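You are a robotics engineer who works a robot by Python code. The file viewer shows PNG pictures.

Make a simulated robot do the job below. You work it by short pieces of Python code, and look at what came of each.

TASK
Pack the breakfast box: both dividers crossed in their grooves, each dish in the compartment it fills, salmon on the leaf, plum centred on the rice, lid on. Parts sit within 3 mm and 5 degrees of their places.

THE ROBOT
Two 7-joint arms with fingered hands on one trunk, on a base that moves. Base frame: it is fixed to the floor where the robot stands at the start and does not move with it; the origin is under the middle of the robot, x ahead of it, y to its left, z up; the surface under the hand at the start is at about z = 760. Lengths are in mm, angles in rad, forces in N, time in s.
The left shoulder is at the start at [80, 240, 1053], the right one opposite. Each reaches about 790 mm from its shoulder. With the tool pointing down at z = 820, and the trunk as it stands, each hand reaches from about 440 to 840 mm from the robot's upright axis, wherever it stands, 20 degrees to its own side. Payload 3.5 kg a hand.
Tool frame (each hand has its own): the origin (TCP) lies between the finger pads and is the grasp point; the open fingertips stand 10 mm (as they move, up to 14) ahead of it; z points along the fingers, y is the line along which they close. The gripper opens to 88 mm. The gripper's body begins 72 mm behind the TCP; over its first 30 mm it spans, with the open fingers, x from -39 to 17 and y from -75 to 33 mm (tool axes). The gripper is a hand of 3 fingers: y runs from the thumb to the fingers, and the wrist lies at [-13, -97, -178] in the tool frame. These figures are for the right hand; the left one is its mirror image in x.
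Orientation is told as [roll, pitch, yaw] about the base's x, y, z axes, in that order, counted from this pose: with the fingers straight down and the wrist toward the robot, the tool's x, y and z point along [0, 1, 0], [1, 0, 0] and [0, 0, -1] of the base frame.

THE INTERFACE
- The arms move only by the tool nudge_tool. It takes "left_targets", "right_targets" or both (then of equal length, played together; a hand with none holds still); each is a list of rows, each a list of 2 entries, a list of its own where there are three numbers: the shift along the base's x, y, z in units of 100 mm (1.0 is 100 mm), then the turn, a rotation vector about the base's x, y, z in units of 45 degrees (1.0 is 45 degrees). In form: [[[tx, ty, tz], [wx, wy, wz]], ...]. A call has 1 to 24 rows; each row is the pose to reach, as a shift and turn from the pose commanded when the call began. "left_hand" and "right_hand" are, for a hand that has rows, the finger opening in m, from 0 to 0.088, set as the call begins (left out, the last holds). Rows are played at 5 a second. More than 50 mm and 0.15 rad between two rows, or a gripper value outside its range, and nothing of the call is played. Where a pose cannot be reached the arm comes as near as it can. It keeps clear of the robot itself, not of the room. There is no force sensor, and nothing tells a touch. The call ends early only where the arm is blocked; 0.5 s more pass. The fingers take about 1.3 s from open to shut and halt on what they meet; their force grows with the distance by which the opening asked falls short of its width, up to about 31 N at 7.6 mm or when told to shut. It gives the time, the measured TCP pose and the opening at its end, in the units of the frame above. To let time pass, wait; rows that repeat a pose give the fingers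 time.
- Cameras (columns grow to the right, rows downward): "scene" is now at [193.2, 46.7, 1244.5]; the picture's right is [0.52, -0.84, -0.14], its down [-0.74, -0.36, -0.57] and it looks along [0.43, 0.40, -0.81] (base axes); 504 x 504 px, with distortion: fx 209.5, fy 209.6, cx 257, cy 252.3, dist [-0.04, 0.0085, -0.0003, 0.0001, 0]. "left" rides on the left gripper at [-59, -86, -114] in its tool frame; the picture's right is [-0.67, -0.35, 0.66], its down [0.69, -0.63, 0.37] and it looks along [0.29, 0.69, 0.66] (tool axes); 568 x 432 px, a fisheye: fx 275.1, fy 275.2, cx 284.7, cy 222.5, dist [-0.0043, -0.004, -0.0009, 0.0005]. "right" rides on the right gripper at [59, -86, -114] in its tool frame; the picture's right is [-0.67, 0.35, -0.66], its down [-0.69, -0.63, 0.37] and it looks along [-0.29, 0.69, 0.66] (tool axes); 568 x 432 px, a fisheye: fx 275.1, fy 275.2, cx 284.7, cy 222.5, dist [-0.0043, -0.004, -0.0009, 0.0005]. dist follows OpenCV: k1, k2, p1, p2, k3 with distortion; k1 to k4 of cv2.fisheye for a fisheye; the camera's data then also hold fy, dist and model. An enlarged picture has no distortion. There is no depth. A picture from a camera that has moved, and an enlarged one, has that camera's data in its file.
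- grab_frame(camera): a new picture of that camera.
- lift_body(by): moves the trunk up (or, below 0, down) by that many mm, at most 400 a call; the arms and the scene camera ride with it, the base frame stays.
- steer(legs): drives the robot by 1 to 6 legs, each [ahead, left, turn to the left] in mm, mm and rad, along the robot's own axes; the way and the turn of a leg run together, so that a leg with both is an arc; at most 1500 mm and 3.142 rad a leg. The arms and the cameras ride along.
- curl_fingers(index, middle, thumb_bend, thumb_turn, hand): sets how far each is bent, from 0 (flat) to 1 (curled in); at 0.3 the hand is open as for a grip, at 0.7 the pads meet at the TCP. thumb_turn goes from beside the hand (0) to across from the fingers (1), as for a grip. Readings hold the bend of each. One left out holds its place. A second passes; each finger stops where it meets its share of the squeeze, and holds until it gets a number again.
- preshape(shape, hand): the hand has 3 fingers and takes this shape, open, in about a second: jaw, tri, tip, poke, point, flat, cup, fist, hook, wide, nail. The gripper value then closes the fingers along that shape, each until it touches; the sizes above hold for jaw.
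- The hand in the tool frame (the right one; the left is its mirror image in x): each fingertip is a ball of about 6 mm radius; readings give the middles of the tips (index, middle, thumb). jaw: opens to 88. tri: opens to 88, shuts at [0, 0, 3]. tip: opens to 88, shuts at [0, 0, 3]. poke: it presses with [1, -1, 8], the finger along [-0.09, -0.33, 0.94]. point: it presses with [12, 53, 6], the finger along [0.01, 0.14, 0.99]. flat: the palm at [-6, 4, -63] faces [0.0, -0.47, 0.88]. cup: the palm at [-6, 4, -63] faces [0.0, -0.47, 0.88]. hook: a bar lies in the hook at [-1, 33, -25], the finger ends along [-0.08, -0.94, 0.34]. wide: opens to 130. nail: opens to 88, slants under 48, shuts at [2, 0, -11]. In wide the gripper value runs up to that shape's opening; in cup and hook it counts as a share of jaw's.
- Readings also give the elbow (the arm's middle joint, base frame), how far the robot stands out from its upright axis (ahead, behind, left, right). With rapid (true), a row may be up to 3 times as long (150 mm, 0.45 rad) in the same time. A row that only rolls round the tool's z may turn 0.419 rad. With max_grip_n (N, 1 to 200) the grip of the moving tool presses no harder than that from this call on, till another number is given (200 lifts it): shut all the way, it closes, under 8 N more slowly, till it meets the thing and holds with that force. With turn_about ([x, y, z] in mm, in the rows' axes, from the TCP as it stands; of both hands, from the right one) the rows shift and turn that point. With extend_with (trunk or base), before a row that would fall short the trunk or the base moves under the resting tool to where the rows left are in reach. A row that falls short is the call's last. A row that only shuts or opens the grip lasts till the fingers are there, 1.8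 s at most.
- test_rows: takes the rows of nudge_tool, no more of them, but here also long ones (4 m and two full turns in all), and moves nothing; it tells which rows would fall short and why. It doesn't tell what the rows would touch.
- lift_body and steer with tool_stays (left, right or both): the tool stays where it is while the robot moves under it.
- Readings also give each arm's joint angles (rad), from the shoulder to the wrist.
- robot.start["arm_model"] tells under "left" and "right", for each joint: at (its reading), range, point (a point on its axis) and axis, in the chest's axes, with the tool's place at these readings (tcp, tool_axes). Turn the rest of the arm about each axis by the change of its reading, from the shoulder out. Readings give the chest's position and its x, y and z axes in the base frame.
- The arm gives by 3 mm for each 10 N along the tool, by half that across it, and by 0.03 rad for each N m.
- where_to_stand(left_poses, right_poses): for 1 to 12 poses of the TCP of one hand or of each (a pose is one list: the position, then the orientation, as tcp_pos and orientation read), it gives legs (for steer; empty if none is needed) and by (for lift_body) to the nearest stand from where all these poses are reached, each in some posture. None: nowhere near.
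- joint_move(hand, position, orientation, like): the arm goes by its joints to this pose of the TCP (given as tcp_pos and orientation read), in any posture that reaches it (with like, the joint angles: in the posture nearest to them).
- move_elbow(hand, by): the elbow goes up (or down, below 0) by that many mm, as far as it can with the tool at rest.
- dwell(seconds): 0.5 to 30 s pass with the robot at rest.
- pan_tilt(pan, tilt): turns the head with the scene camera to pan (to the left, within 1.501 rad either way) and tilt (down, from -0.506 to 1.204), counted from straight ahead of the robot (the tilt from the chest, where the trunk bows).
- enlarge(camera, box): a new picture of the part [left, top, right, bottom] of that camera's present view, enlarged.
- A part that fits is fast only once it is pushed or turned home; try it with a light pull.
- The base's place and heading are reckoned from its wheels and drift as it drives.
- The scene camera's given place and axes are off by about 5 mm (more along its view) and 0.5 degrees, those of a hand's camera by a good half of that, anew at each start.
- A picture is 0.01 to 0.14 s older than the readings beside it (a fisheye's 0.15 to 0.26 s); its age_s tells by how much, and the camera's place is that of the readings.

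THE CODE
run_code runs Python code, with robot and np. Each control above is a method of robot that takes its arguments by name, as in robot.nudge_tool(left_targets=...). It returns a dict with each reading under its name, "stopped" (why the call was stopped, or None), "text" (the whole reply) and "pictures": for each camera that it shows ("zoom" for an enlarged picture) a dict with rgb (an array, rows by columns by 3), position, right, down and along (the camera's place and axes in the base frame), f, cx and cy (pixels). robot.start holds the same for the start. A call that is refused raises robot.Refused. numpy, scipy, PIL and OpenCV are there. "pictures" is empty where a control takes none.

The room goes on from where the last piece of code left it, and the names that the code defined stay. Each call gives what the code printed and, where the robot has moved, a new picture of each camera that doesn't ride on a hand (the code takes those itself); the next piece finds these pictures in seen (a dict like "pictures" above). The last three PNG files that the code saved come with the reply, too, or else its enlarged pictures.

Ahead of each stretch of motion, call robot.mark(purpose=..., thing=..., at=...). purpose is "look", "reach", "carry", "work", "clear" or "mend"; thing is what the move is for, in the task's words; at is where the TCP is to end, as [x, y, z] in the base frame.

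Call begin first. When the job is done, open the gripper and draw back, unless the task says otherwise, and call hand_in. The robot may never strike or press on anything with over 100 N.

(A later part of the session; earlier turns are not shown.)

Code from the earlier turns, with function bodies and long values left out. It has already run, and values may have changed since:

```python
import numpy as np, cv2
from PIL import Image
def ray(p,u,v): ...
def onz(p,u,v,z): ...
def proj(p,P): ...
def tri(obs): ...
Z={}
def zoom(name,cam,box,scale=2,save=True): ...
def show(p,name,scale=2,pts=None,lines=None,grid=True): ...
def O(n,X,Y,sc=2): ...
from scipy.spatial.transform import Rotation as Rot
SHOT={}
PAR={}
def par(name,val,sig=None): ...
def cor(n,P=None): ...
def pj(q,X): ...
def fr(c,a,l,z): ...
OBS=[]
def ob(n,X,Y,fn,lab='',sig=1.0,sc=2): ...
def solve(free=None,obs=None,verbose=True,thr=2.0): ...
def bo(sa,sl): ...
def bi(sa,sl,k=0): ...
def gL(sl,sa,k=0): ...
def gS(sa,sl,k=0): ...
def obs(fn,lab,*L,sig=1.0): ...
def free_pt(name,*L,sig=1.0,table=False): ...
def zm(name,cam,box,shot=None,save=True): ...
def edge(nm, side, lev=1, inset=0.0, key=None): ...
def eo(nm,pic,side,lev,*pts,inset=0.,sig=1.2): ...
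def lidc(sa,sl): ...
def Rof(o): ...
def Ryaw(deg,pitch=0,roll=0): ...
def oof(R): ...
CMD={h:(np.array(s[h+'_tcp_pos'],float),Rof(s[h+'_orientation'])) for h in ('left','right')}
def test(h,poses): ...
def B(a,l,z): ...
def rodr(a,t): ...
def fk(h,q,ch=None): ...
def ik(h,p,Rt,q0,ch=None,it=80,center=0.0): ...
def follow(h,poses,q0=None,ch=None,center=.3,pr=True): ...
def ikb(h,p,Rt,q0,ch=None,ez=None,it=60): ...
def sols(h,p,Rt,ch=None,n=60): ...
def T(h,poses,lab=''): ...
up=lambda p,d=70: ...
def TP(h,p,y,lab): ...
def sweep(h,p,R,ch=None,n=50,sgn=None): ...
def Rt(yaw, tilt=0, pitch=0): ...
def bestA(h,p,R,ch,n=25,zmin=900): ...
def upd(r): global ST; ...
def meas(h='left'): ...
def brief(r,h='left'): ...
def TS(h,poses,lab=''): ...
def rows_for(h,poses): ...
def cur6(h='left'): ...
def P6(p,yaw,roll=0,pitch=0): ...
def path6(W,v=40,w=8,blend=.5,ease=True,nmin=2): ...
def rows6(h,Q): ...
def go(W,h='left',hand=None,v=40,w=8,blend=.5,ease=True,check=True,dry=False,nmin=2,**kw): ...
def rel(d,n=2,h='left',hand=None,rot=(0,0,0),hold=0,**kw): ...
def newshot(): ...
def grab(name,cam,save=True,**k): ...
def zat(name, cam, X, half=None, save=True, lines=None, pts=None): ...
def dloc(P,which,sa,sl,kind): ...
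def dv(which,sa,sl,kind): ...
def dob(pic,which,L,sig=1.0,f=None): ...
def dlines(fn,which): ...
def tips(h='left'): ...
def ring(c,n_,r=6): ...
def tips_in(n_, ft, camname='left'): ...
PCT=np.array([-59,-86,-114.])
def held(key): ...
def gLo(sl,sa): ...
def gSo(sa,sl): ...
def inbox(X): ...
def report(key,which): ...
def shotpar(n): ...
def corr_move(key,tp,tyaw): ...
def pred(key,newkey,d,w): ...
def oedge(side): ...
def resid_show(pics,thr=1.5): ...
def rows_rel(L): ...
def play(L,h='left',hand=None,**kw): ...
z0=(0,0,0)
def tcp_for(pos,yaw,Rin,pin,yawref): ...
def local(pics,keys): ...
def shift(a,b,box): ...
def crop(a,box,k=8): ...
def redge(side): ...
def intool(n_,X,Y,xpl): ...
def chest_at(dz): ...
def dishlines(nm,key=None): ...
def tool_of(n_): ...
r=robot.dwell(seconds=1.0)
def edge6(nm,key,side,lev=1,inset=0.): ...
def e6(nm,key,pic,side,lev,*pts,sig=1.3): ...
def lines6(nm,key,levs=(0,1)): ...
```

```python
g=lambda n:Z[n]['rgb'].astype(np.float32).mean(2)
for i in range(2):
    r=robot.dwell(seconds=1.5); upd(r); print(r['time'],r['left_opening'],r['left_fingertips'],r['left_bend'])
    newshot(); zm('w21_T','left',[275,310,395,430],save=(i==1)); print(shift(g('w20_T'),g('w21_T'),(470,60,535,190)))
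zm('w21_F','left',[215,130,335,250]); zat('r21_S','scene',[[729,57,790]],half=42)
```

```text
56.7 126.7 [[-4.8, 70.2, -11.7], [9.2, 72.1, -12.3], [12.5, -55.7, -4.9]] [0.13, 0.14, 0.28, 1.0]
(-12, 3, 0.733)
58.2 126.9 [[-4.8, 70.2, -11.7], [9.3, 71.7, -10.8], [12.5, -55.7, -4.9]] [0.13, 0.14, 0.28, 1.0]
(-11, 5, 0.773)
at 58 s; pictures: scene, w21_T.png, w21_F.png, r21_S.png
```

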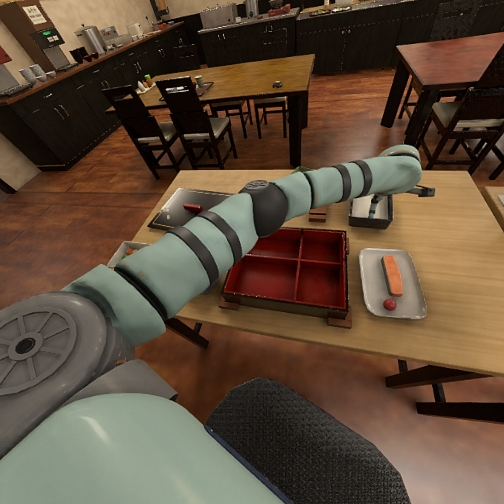

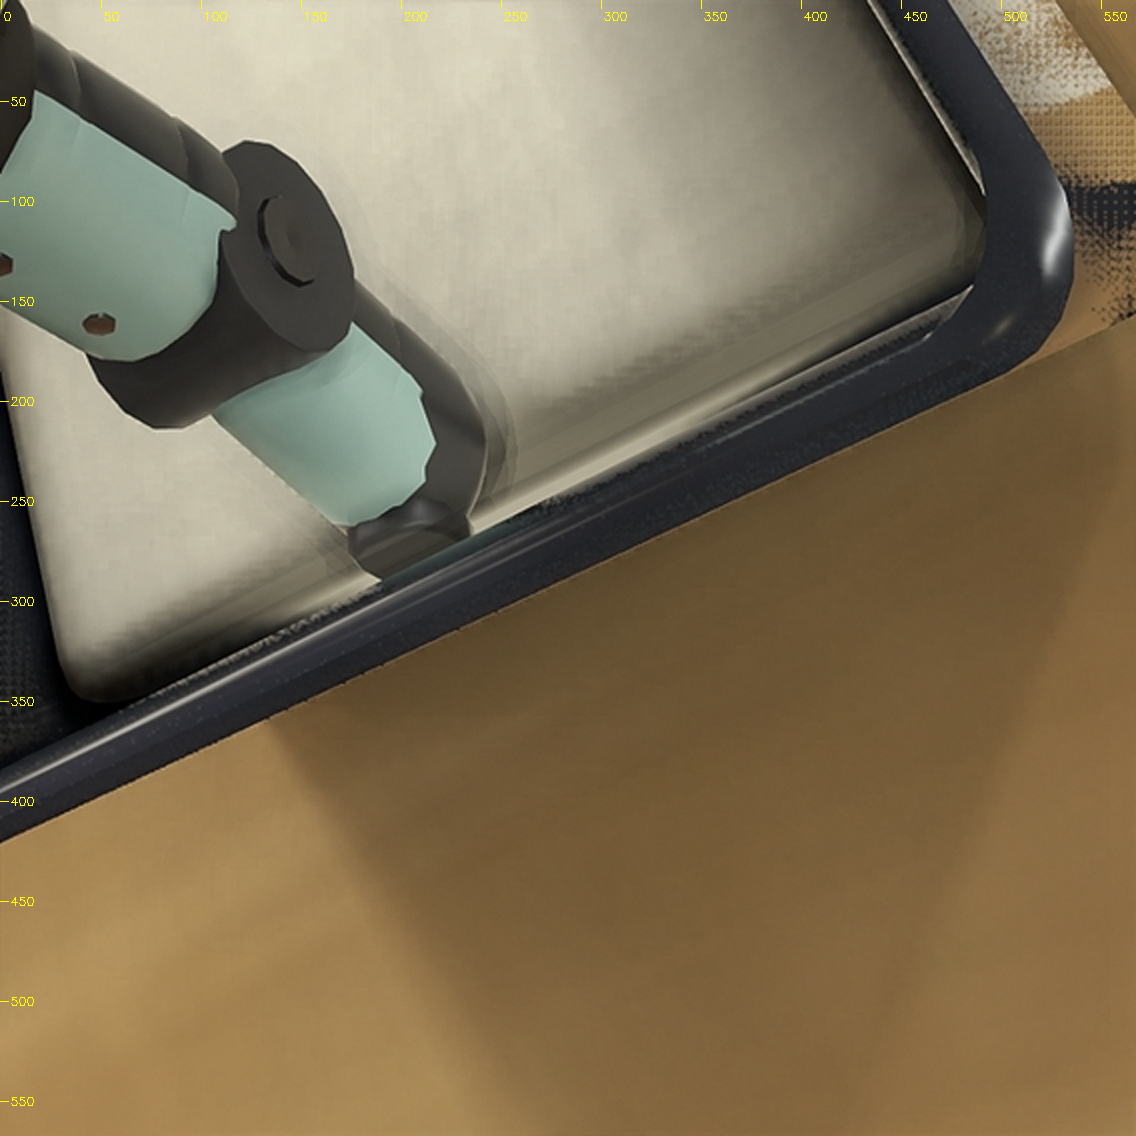

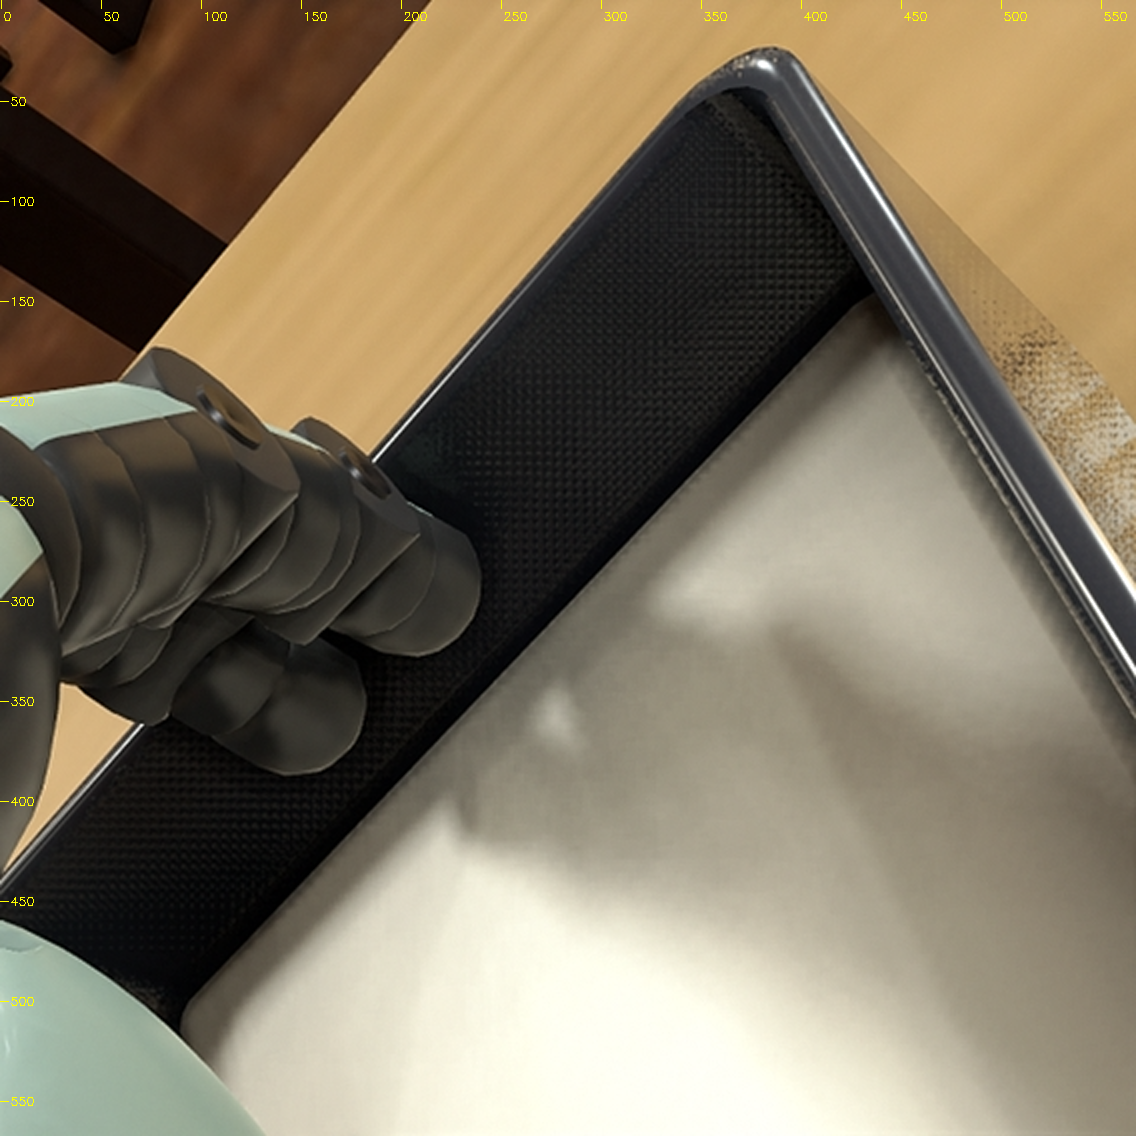

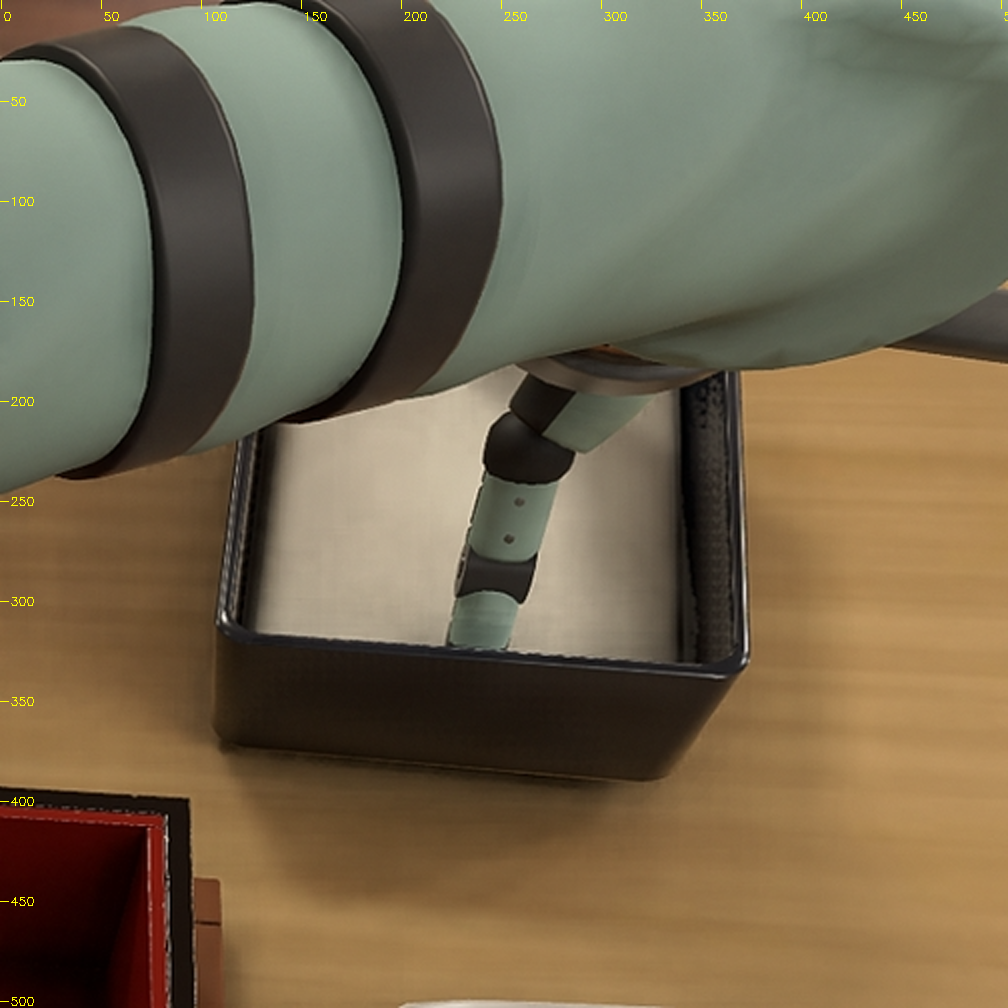

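```python
robot.mark(purpose='carry',thing='rice dish',at=B(-41,51,792).tolist())
c=cur6()
r=go([P6([c[0]-4,c[1],806],c[5]-10),P6([688,62,812],-64.2)],v=14,w=7,blend=.5)
print(r['left_fingertips'],r['left_bend'])
newshot(); zm('w22_T','left',[275,310,395,430]); zm('w22_F','left',[215,130,335,250]); zat('r22_S','scene',[[690,60,800]],half=42)
```

```text
15 rows; err [ 0.4   0.9   1.7  -0.06 -0.17 -0.32]
t 61.7 stopped None pos [688.4, 62.9, 813.7] ori [ -0.06  -0.17 -64.52] open 128.7 q [1.459, 0.536, -0.843, 0.894, 1.871, -1.302, -0.278] elb [396.9, 285.8, 985.5] chest [51.3, -2.0, 1058.5] base [1.5, -4.9, -0.001]
[[-6.3, 79.7, -20.8], [7.9, 82.4, -19.3], [12.6, -69.2, -13.6]] [0.02, 0.06, 0.0, 1.0]
at 62 s; pictures: scene, w22_T.png, w22_F.png, r22_S.png
```

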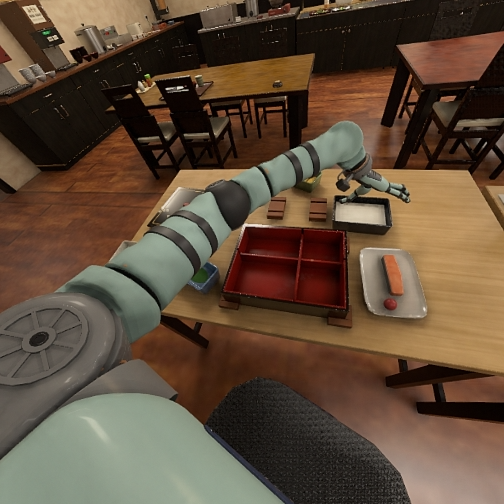

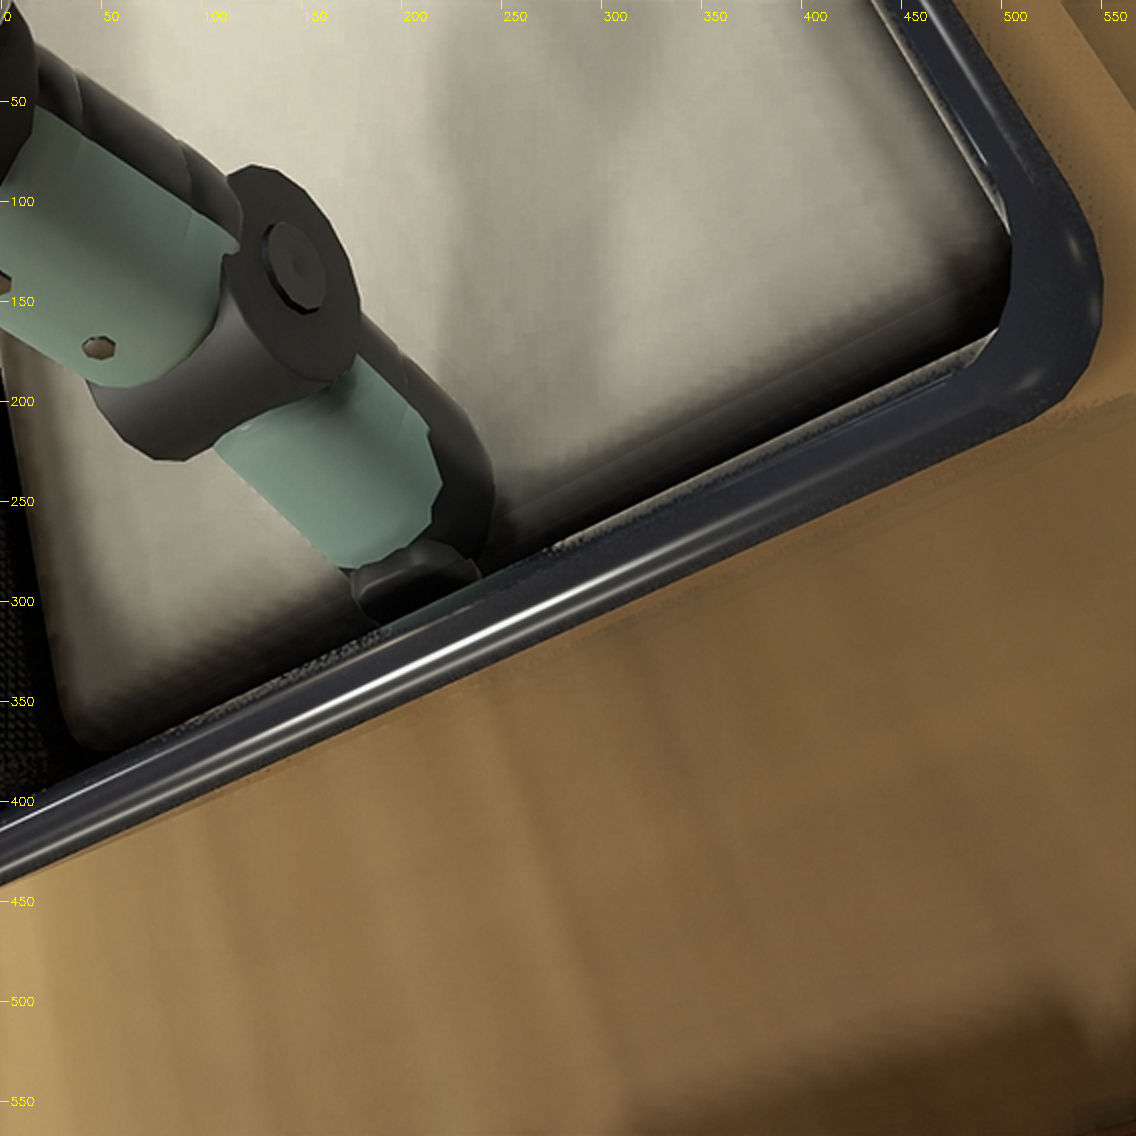

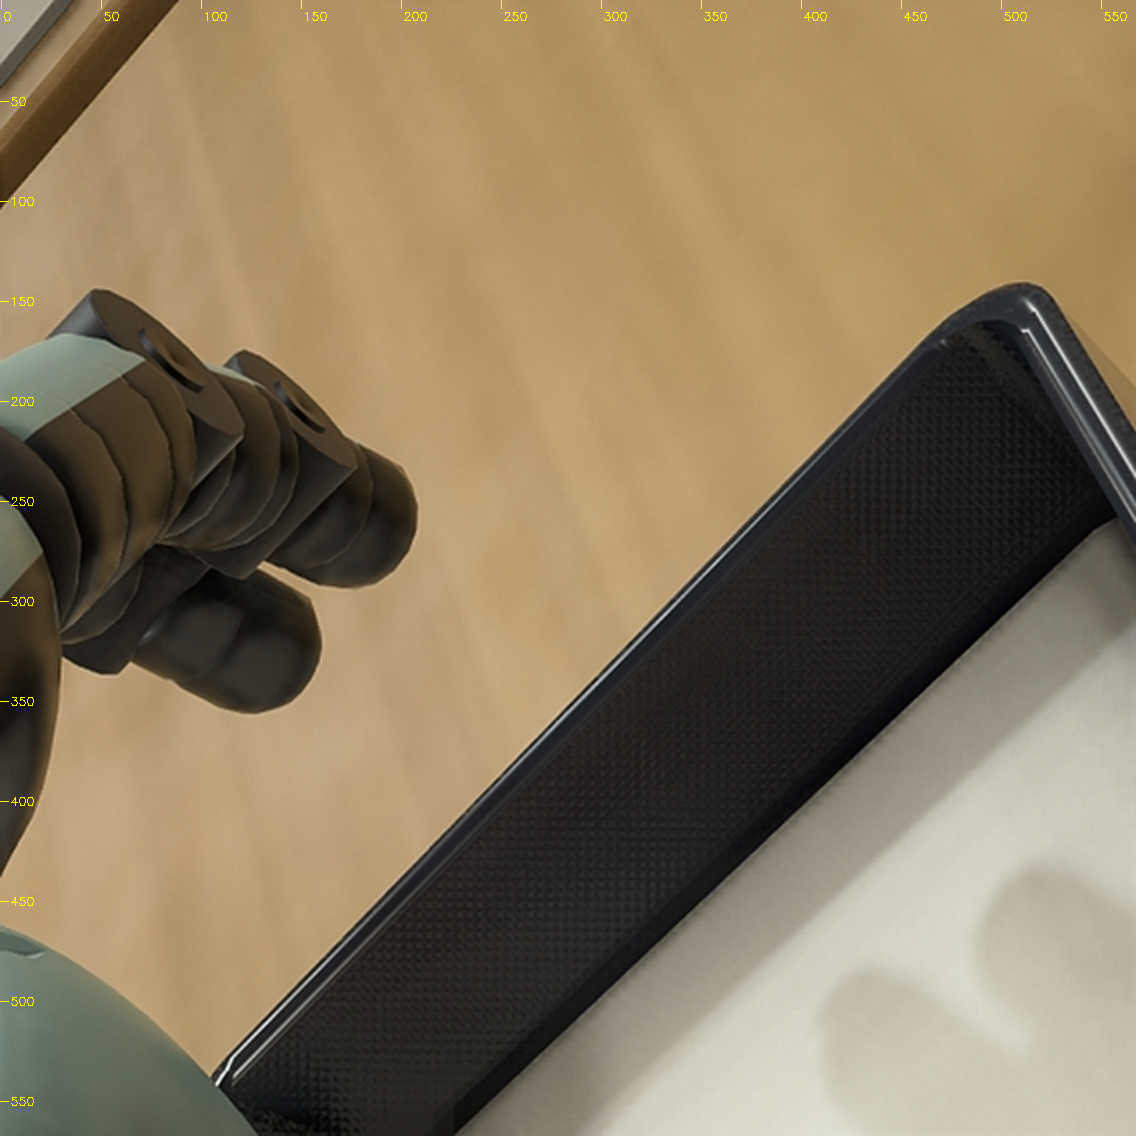

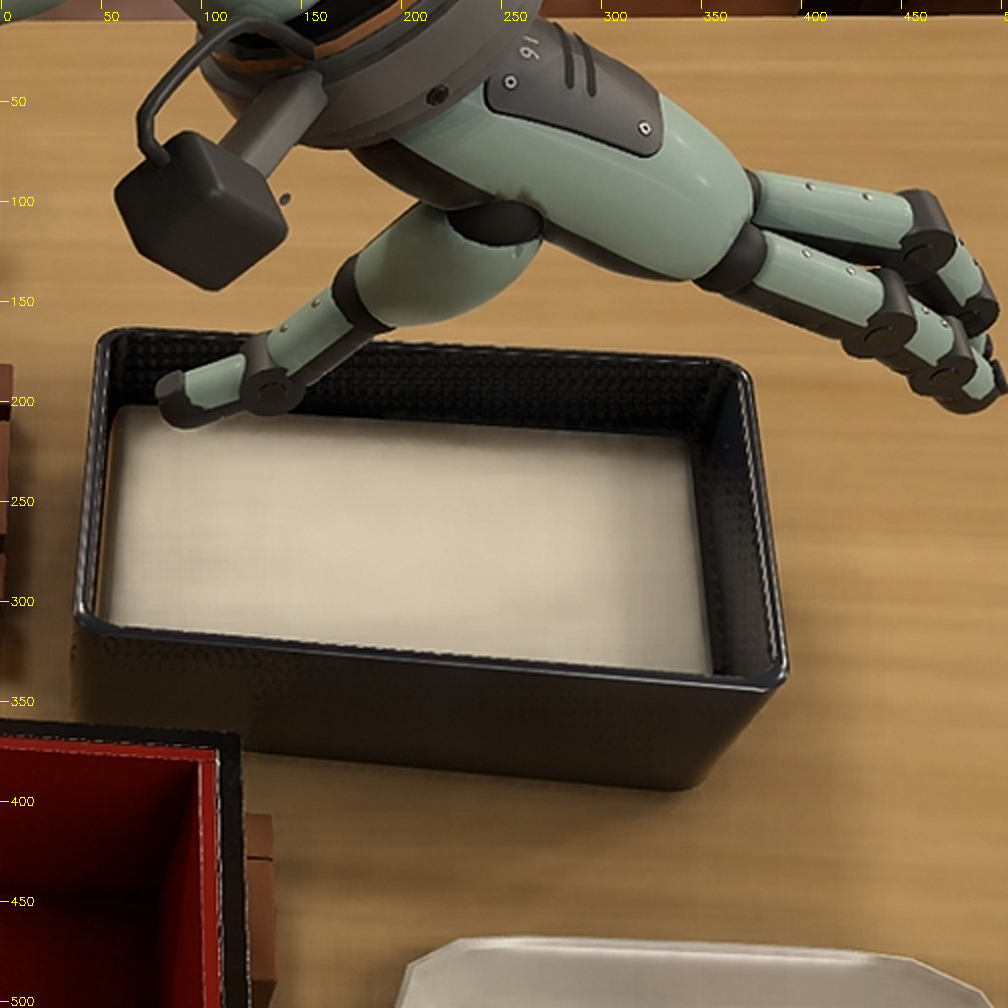

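```python
newshot(); grab('L23','left'); zat('r23_S','scene',[[690,60,790]],half=42)
```

```text
at 62 s; pictures: L23.png, r23_S.png
```

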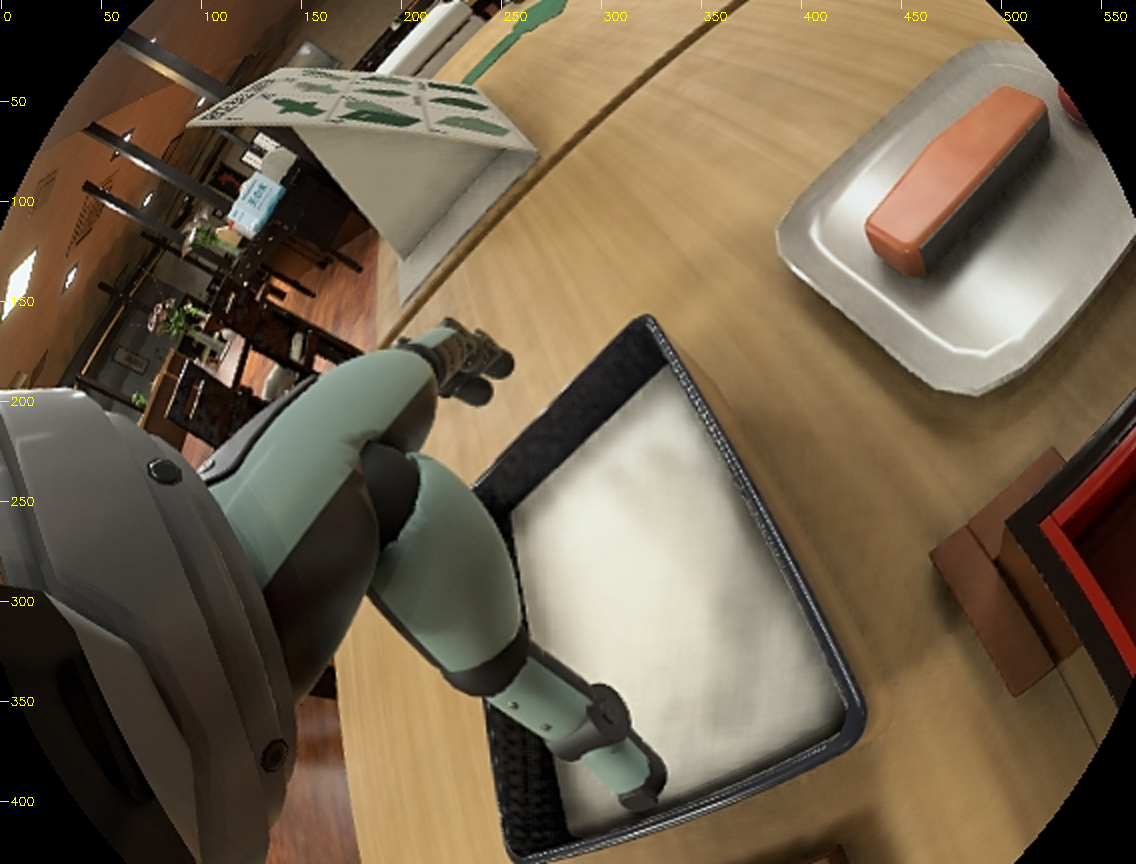

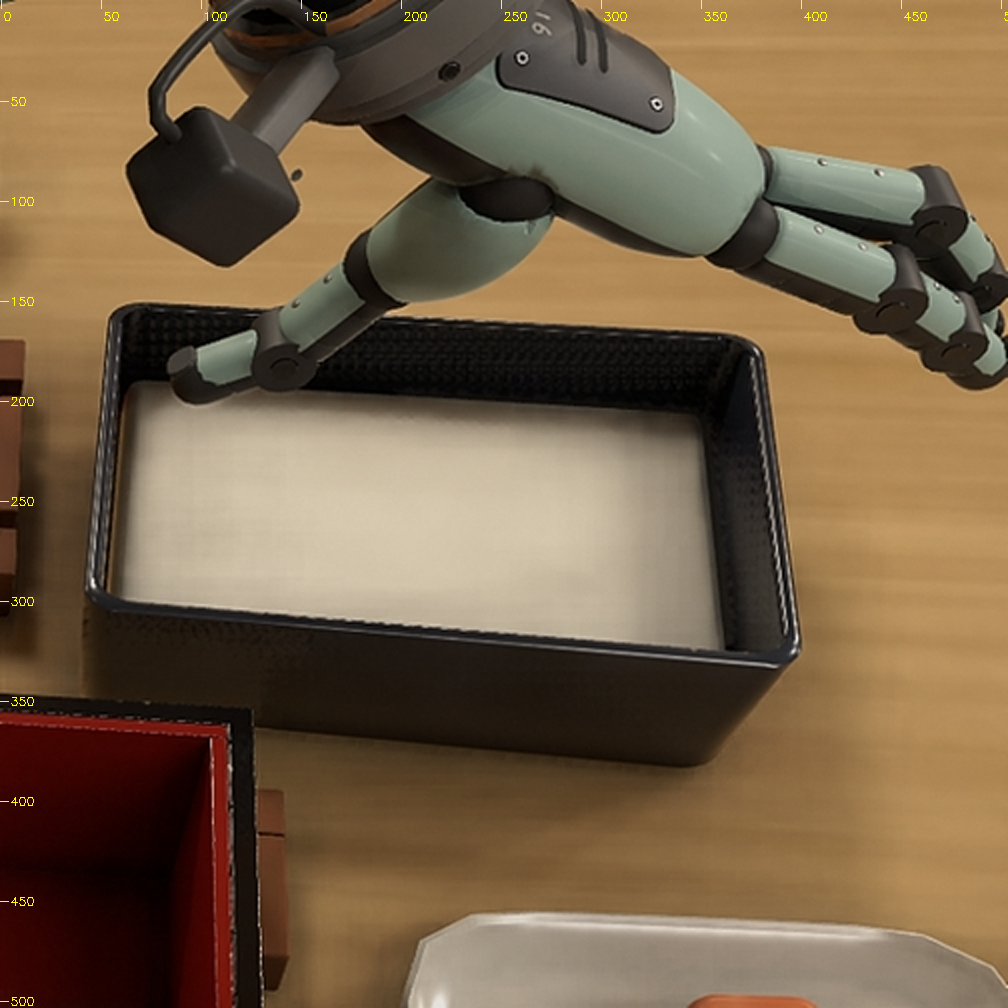

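```python
par('rice2',[688,62,-1.23])
def eo2(nm,key,pic,side,lev,*pts,sig=1.2):
    for x,y in pts: ob(pic,x,y,edge(nm,side,lev,key=key),nm+side+str(lev),sig)
eo2('rice','rice2','r23_S','L',1,(150,302),(730,333)); eo2('rice','rice2','r23_S','F',1,(107,330),(85,580)); eo2('rice','rice2','r23_S','B',1,(765,360),(802,640)); eo2('rice','rice2','r23_S','R',1,(120,612),(770,669)); eo2('rice','rice2','r23_S','R',0,(260,729),(680,766))
eo2('rice','rice2','L23','B',1,(480,477),(630,320)); eo2('rice','rice2','L23','R',1,(660,330),(858,690)); eo2('rice','rice2','L23','L',1,(484,705),(505,845)); eo2('rice','rice2','L23','F',1,(540,862),(835,762))
obs(bo(1,-1),'oBR',('r23_S',253,710),('L23',1005,522)); obs(bi(1,-1),'iBR',('r23_S',211,738),('L23',1060,529))
local(('r23_S','L23'),['rice2']); print(np.degrees(PAR['rice2'][2]))
zm('sal23','left',[420,30,540,150])
yw=np.degrees(PAR['rice2'][2])+90
wall=fr(PAR['rice2'],0,PAR['rice_d'][1]-2.6,793); print(wall,yw)
CMD['left']=meas()
for pt_ in (0,-5,-10):
    TS('left',[(wall+[-10,0,40],Rof(np.radians([0,-pt_,yw]))),(wall,Rof(np.radians([0,-pt_,yw]))),(wall+[-30,10,70],Rof(np.radians([0,15,yw]))),(B(13,51,865),Rof(np.radians([0,20,19.4]))),(B(13,51,800),Rof(np.radians([0,20,19.4])))],str(pt_))
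print(Rof(np.radians([0,10,0]))[:,2])
```

```text
res r23_S oBR [-2.08  0.68]
  res L23 oBR [-3.42 -0.61]
  res r23_S iBR [-2.17  0.67]
rice2 [688.6933, 77.193, -1.2755] [0.566, 0.553, 0.004]
sh_scene24 [0.0876, -0.0998, -0.3434, 0.0004, 0.0013, -0.0002] [0.509, 0.449, 0.597, 0.001, 0.001, 0.001]
sh_left24 [7.3996, 3.3256, 7.1989, -0.001, 0.001, -0.0008] [0.938, 0.357, 0.916, 0.002, 0.002, 0.002]
-73.08173226492323
[739.    92.49 793.  ] 16.918267735076768
0 | every row is in reach
-5 | every row is in reach
-10 | every row is in reach
[-0.17  0.   -0.98]
at 62 s; pictures: scene, sal23.png
```

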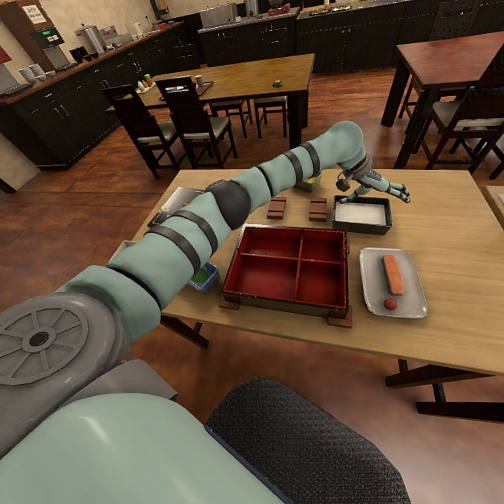

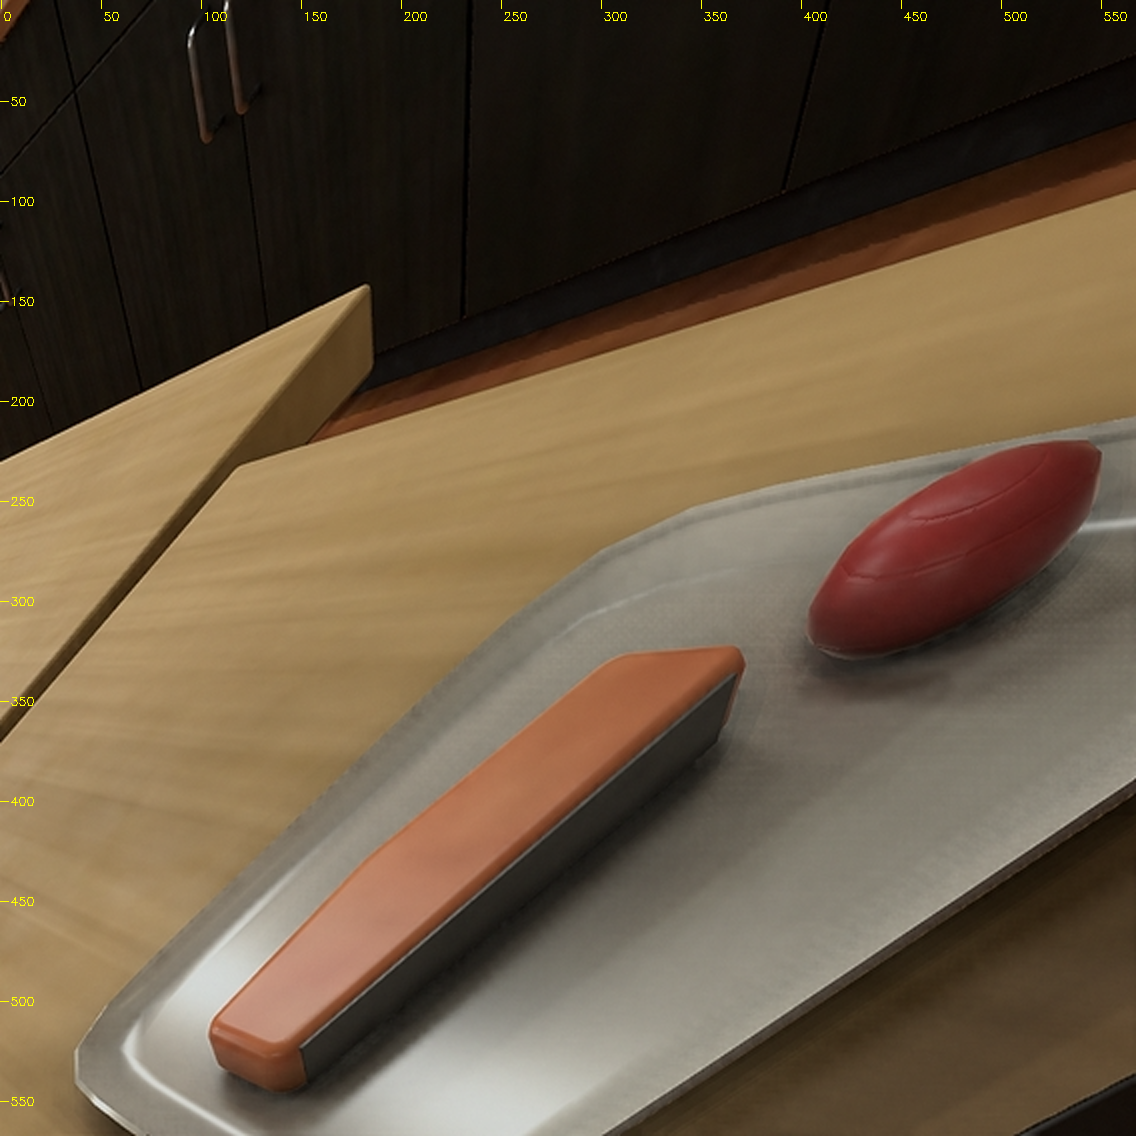

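```python
p,R=meas(); print(p+R@PCT, Z['L23']['position'],Z['L23']['age_s'],Z['w22_T']['position'],Z['sal23']['position'])
r=robot.dwell(seconds=.5); upd(r); brief(r)
newshot(); grab('L24','left',save=False); print(Z['L24']['position'])
bl=[[bo(1,1)(PAR),bo(1,-1)(PAR),bo(-1,-1)(PAR)],[bi(1,1)(PAR),bi(1,-1)(PAR),bi(-1,-1)(PAR)]]
show(cor('L24'),'L24',2,lines=dishlines('rice','rice2')+bl)
zat('r24_S','scene',[[690,60,790]],half=42,lines=dishlines('rice','rice2')+bl)
```

```text
[598.09 115.5  927.5 ] [596.8 114.1 930.7] 0.22 [597.1 113.9 930.6] [596.8 114.1 930.7]
t 62.4 stopped None pos [687.9, 62.7, 813.4] ori [  0.    -0.06 -64.4 ] open 129.8 q [1.459, 0.534, -0.845, 0.894, 1.869, -1.302, -0.276] elb [396.9, 285.8, 985.5] chest [50.8, -1.9, 1058.5] base [1.5, -4.9, -0.001]
[598.1 113.1 930.2]
at 62 s; pictures: scene, L24.png, r24_S.png
```

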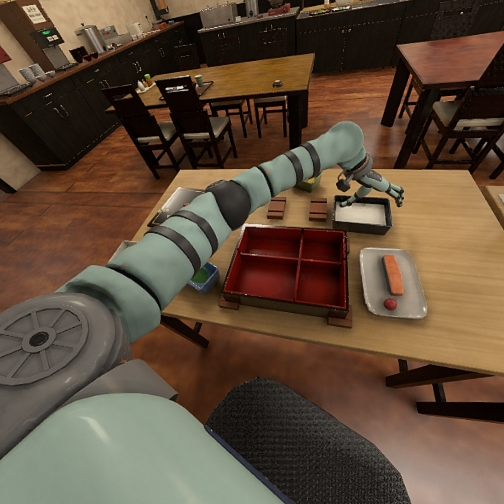

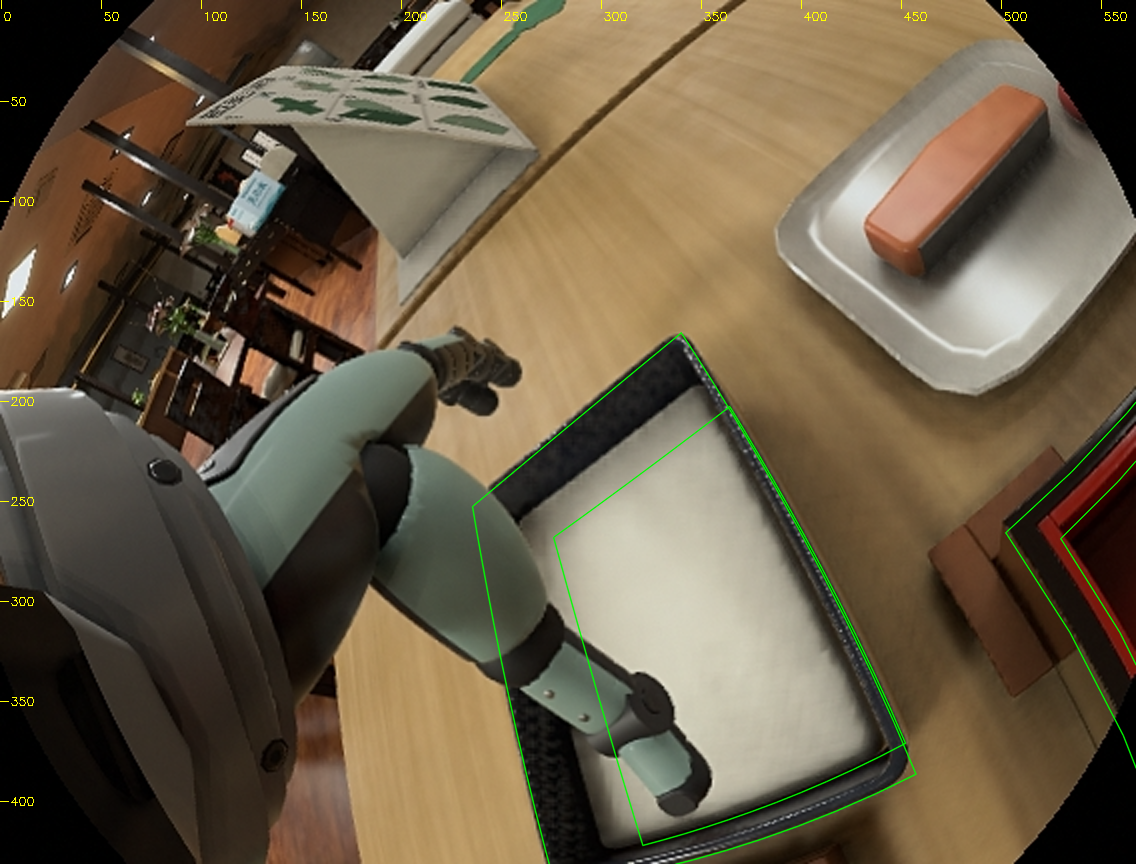

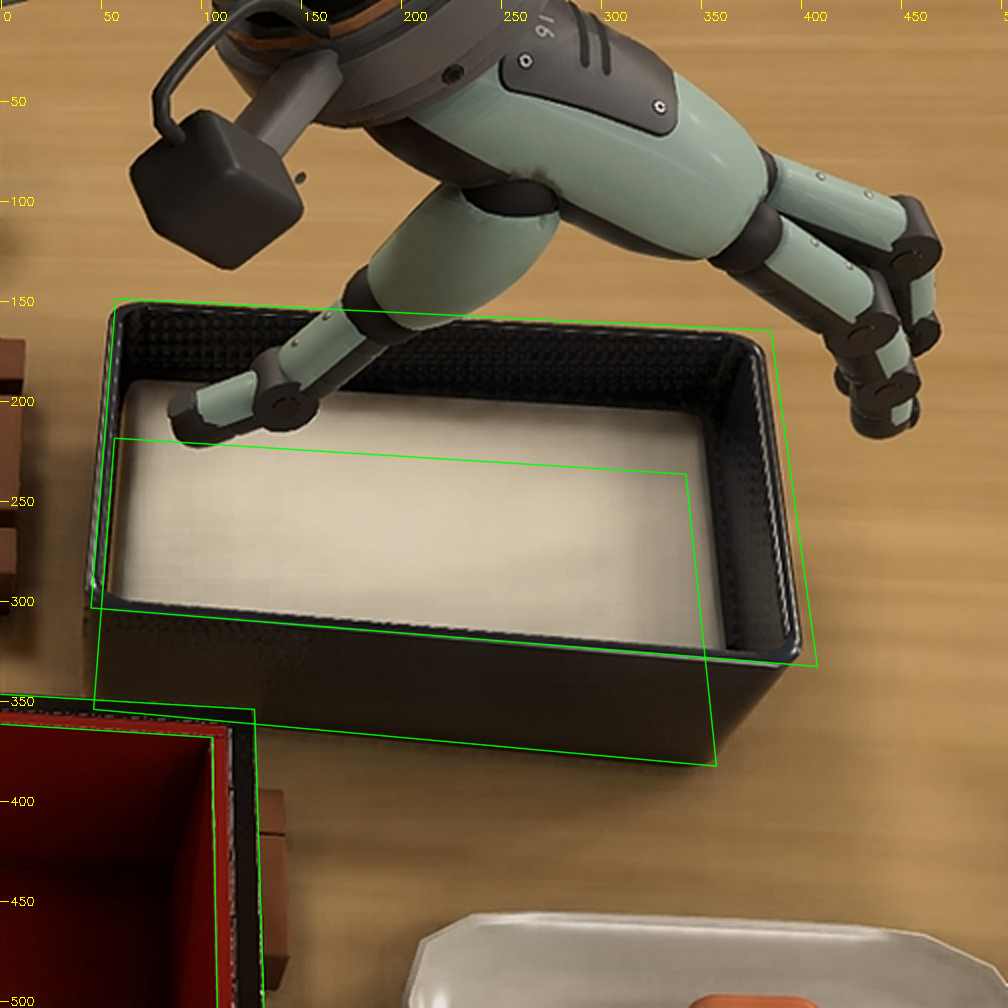

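```python
OBS[:]=[o for o in OBS if o[0]!='L23']
eo2('rice','rice2','L24','B',1,(495,483),(665,340)); eo2('rice','rice2','L24','R',1,(693,350),(898,730)); eo2('rice','rice2','L24','L',1,(504,695),(546,855)); eo2('rice','rice2','L24','F',1,(690,862),(885,791))
obs(bo(1,-1),'oBR',('L24',1005,522))
PAR['sh_'+SHOT['r23_S']][:]=0
local(('r23_S','L24'),['rice2'])
yw=np.degrees(PAR['rice2'][2])+90
wall=fr(PAR['rice2'],0,PAR['rice_d'][1]-2.6,793); print(wall,yw)
robot.mark(purpose='mend',thing='rice dish',at=wall.tolist())
r=robot.preshape(shape='jaw',hand='left'); upd(r); brief(r)
c=cur6()
PIT=8
r=go([P6([c[0]+8,c[1]+4,835],c[5]+15),P6(wall+[-4,-1,42],yw,0,PIT),P6(wall+[0,0,24],yw,0,PIT)],hand=22,v=20,w=11,blend=[(.5,.3),(.3,.5)])
print(r['left_fingertips'])
newshot(); grab('L25','left',save=False)
show(cor('L25'),'L25',2,lines=dishlines('rice','rice2')+[ring(x,'L25') for x in tips_in('L25',r['left_fingertips'])])
```

```text
rice2 [687.2296, 78.8919, -1.2775] [0.445, 0.369, 0.004]
sh_scene24 [-0.0185, -0.0752, -0.0169, -0.0, -0.0002, -0.0004] [0.458, 0.44, 0.554, 0.001, 0.001, 0.001]
sh_left25 [1.5395, 1.8248, 1.7049, 0.0003, 0.0007, 0.0006] [0.544, 0.429, 0.589, 0.001, 0.002, 0.002]
[737.56  94.09 793.  ] 16.805871756926834
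t 63.3 stopped None pos [687.9, 62.9, 813.4] ori [  0.    -0.06 -64.4 ] open 87.9 q [1.459, 0.534, -0.845, 0.894, 1.869, -1.302, -0.276] elb [396.9, 285.8, 985.5] chest [50.8, -1.9, 1058.5] base [1.5, -4.9, -0.001]
10 rows; err [0.64 1.11 0.9  0.23 0.31 0.27]
t 65.7 stopped None pos [738.2, 95.2, 817.9] ori [ 0.23  8.31 17.07] open 22.7 q [1.669, 0.375, -1.136, 0.628, 1.396, -1.452, 1.374] elb [410.2, 221.2, 1028.1] chest [50.8, -1.1, 1058.4] base [1.5, -4.9, -0.001]
[[-4.9, 17.0, 2.8], [8.9, 16.9, 2.2], [-0.1, -16.9, 1.8]]
at 66 s; pictures: scene, L25.png
```

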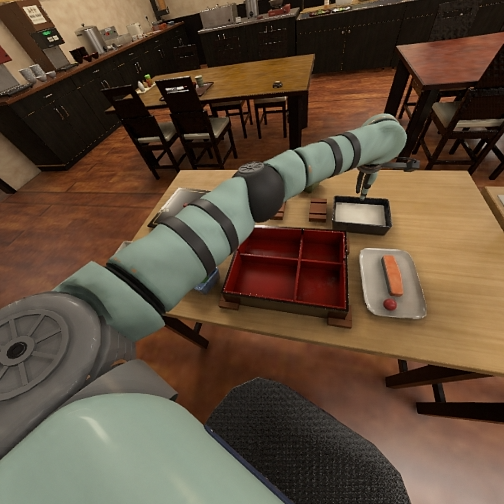

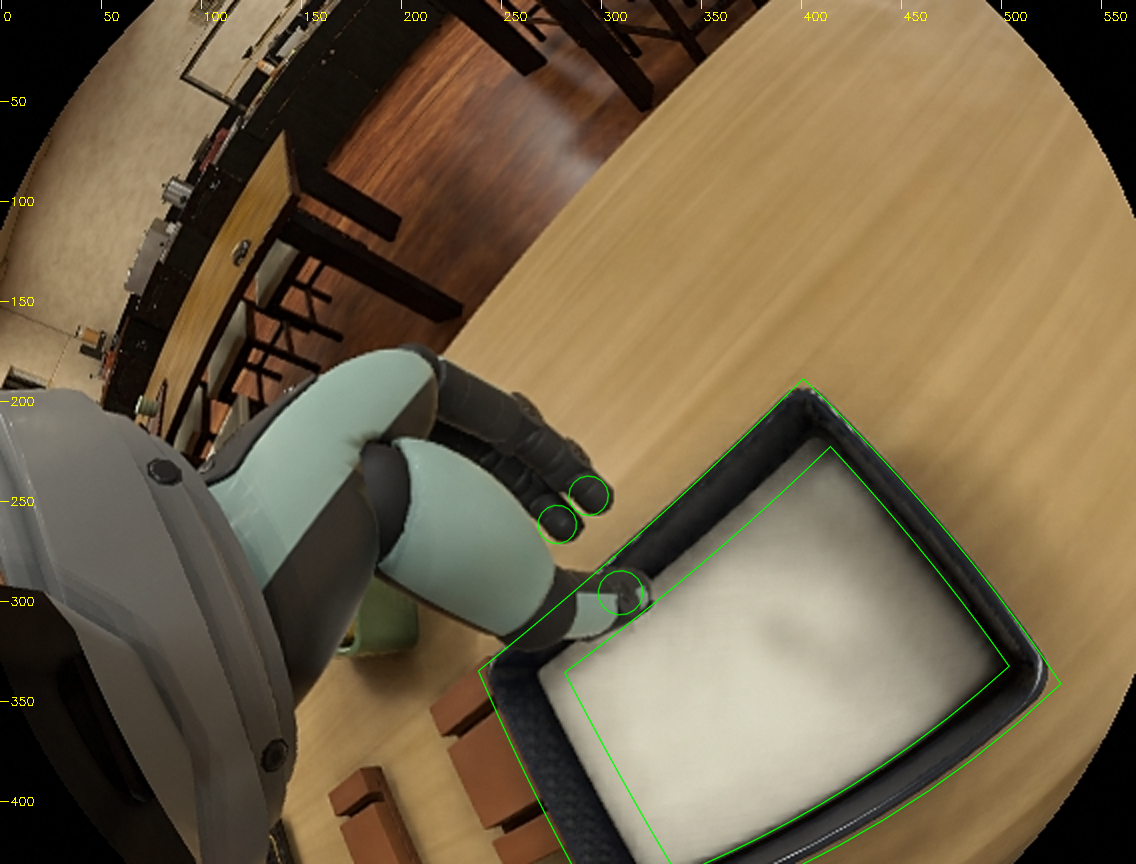

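```python
robot.mark(purpose='mend',thing='rice dish',at=wall.tolist())
r=go([P6(wall+[0.3,-1,1.2],yw,0,PIT)],v=10)
r=rel([0,0,0],n=1,hand=0); print(r['left_fingertips'])
newshot(); zm('p26','left',[250,230,360,340])
robot.mark(purpose='carry',thing='rice dish',at=B(13,51,802).tolist())
ax=np.array([-np.sin(np.radians(yw)),np.cos(np.radians(yw)),0])
r=play([(np.array([-1.,-.3,0])*z*.45+[0,0,z],ax*z*.25) for z in (2,6,12,18,22,24,24)]); print(r['left_fingertips'])
newshot(); grab('L27','left'); zat('r27_S','scene',[[685,75,805]],half=42)
```

```text
5 rows; err [ 0.64 -1.39 -0.5   0.06 -0.32  0.27]
t 67.0 stopped None pos [738.5, 91.7, 793.7] ori [ 0.06  7.68 17.07] open 22.7 q [1.637, 0.351, -1.15, 0.602, 1.351, -1.386, 1.365] elb [407.0, 213.8, 1016.1] chest [50.8, -1.3, 1058.4] base [1.5, -4.9, -0.001]
t 68.3 stopped None pos [737.5, 91.4, 794.2] ori [-0.11  7.68 16.96] open 1.4 q [1.637, 0.351, -1.15, 0.607, 1.351, -1.388, 1.367] elb [407.0, 213.8, 1016.1] chest [50.5, -1.2, 1058.5] base [1.5, -4.9, -0.001]
[[-5.1, 8.5, 3.5], [9.4, 8.1, 3.2], [-0.1, -7.0, 3.3]]
t 70.7 stopped None pos [725.1, 88.3, 819.4] ori [-0.29 13.35 16.44] open 0.0 q [1.672, 0.358, -1.079, 0.59, 1.466, -1.522, 1.335] elb [407.6, 213.6, 1027.9] chest [50.9, -2.0, 1060.2] base [1.5, -4.9, -0.001]
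[[-4.9, 5.1, 2.8], [10.4, 4.3, 0.9], [-0.5, -6.1, 1.6]]
at 71 s; pictures: scene, p26.png, L27.png, r27_S.png
```

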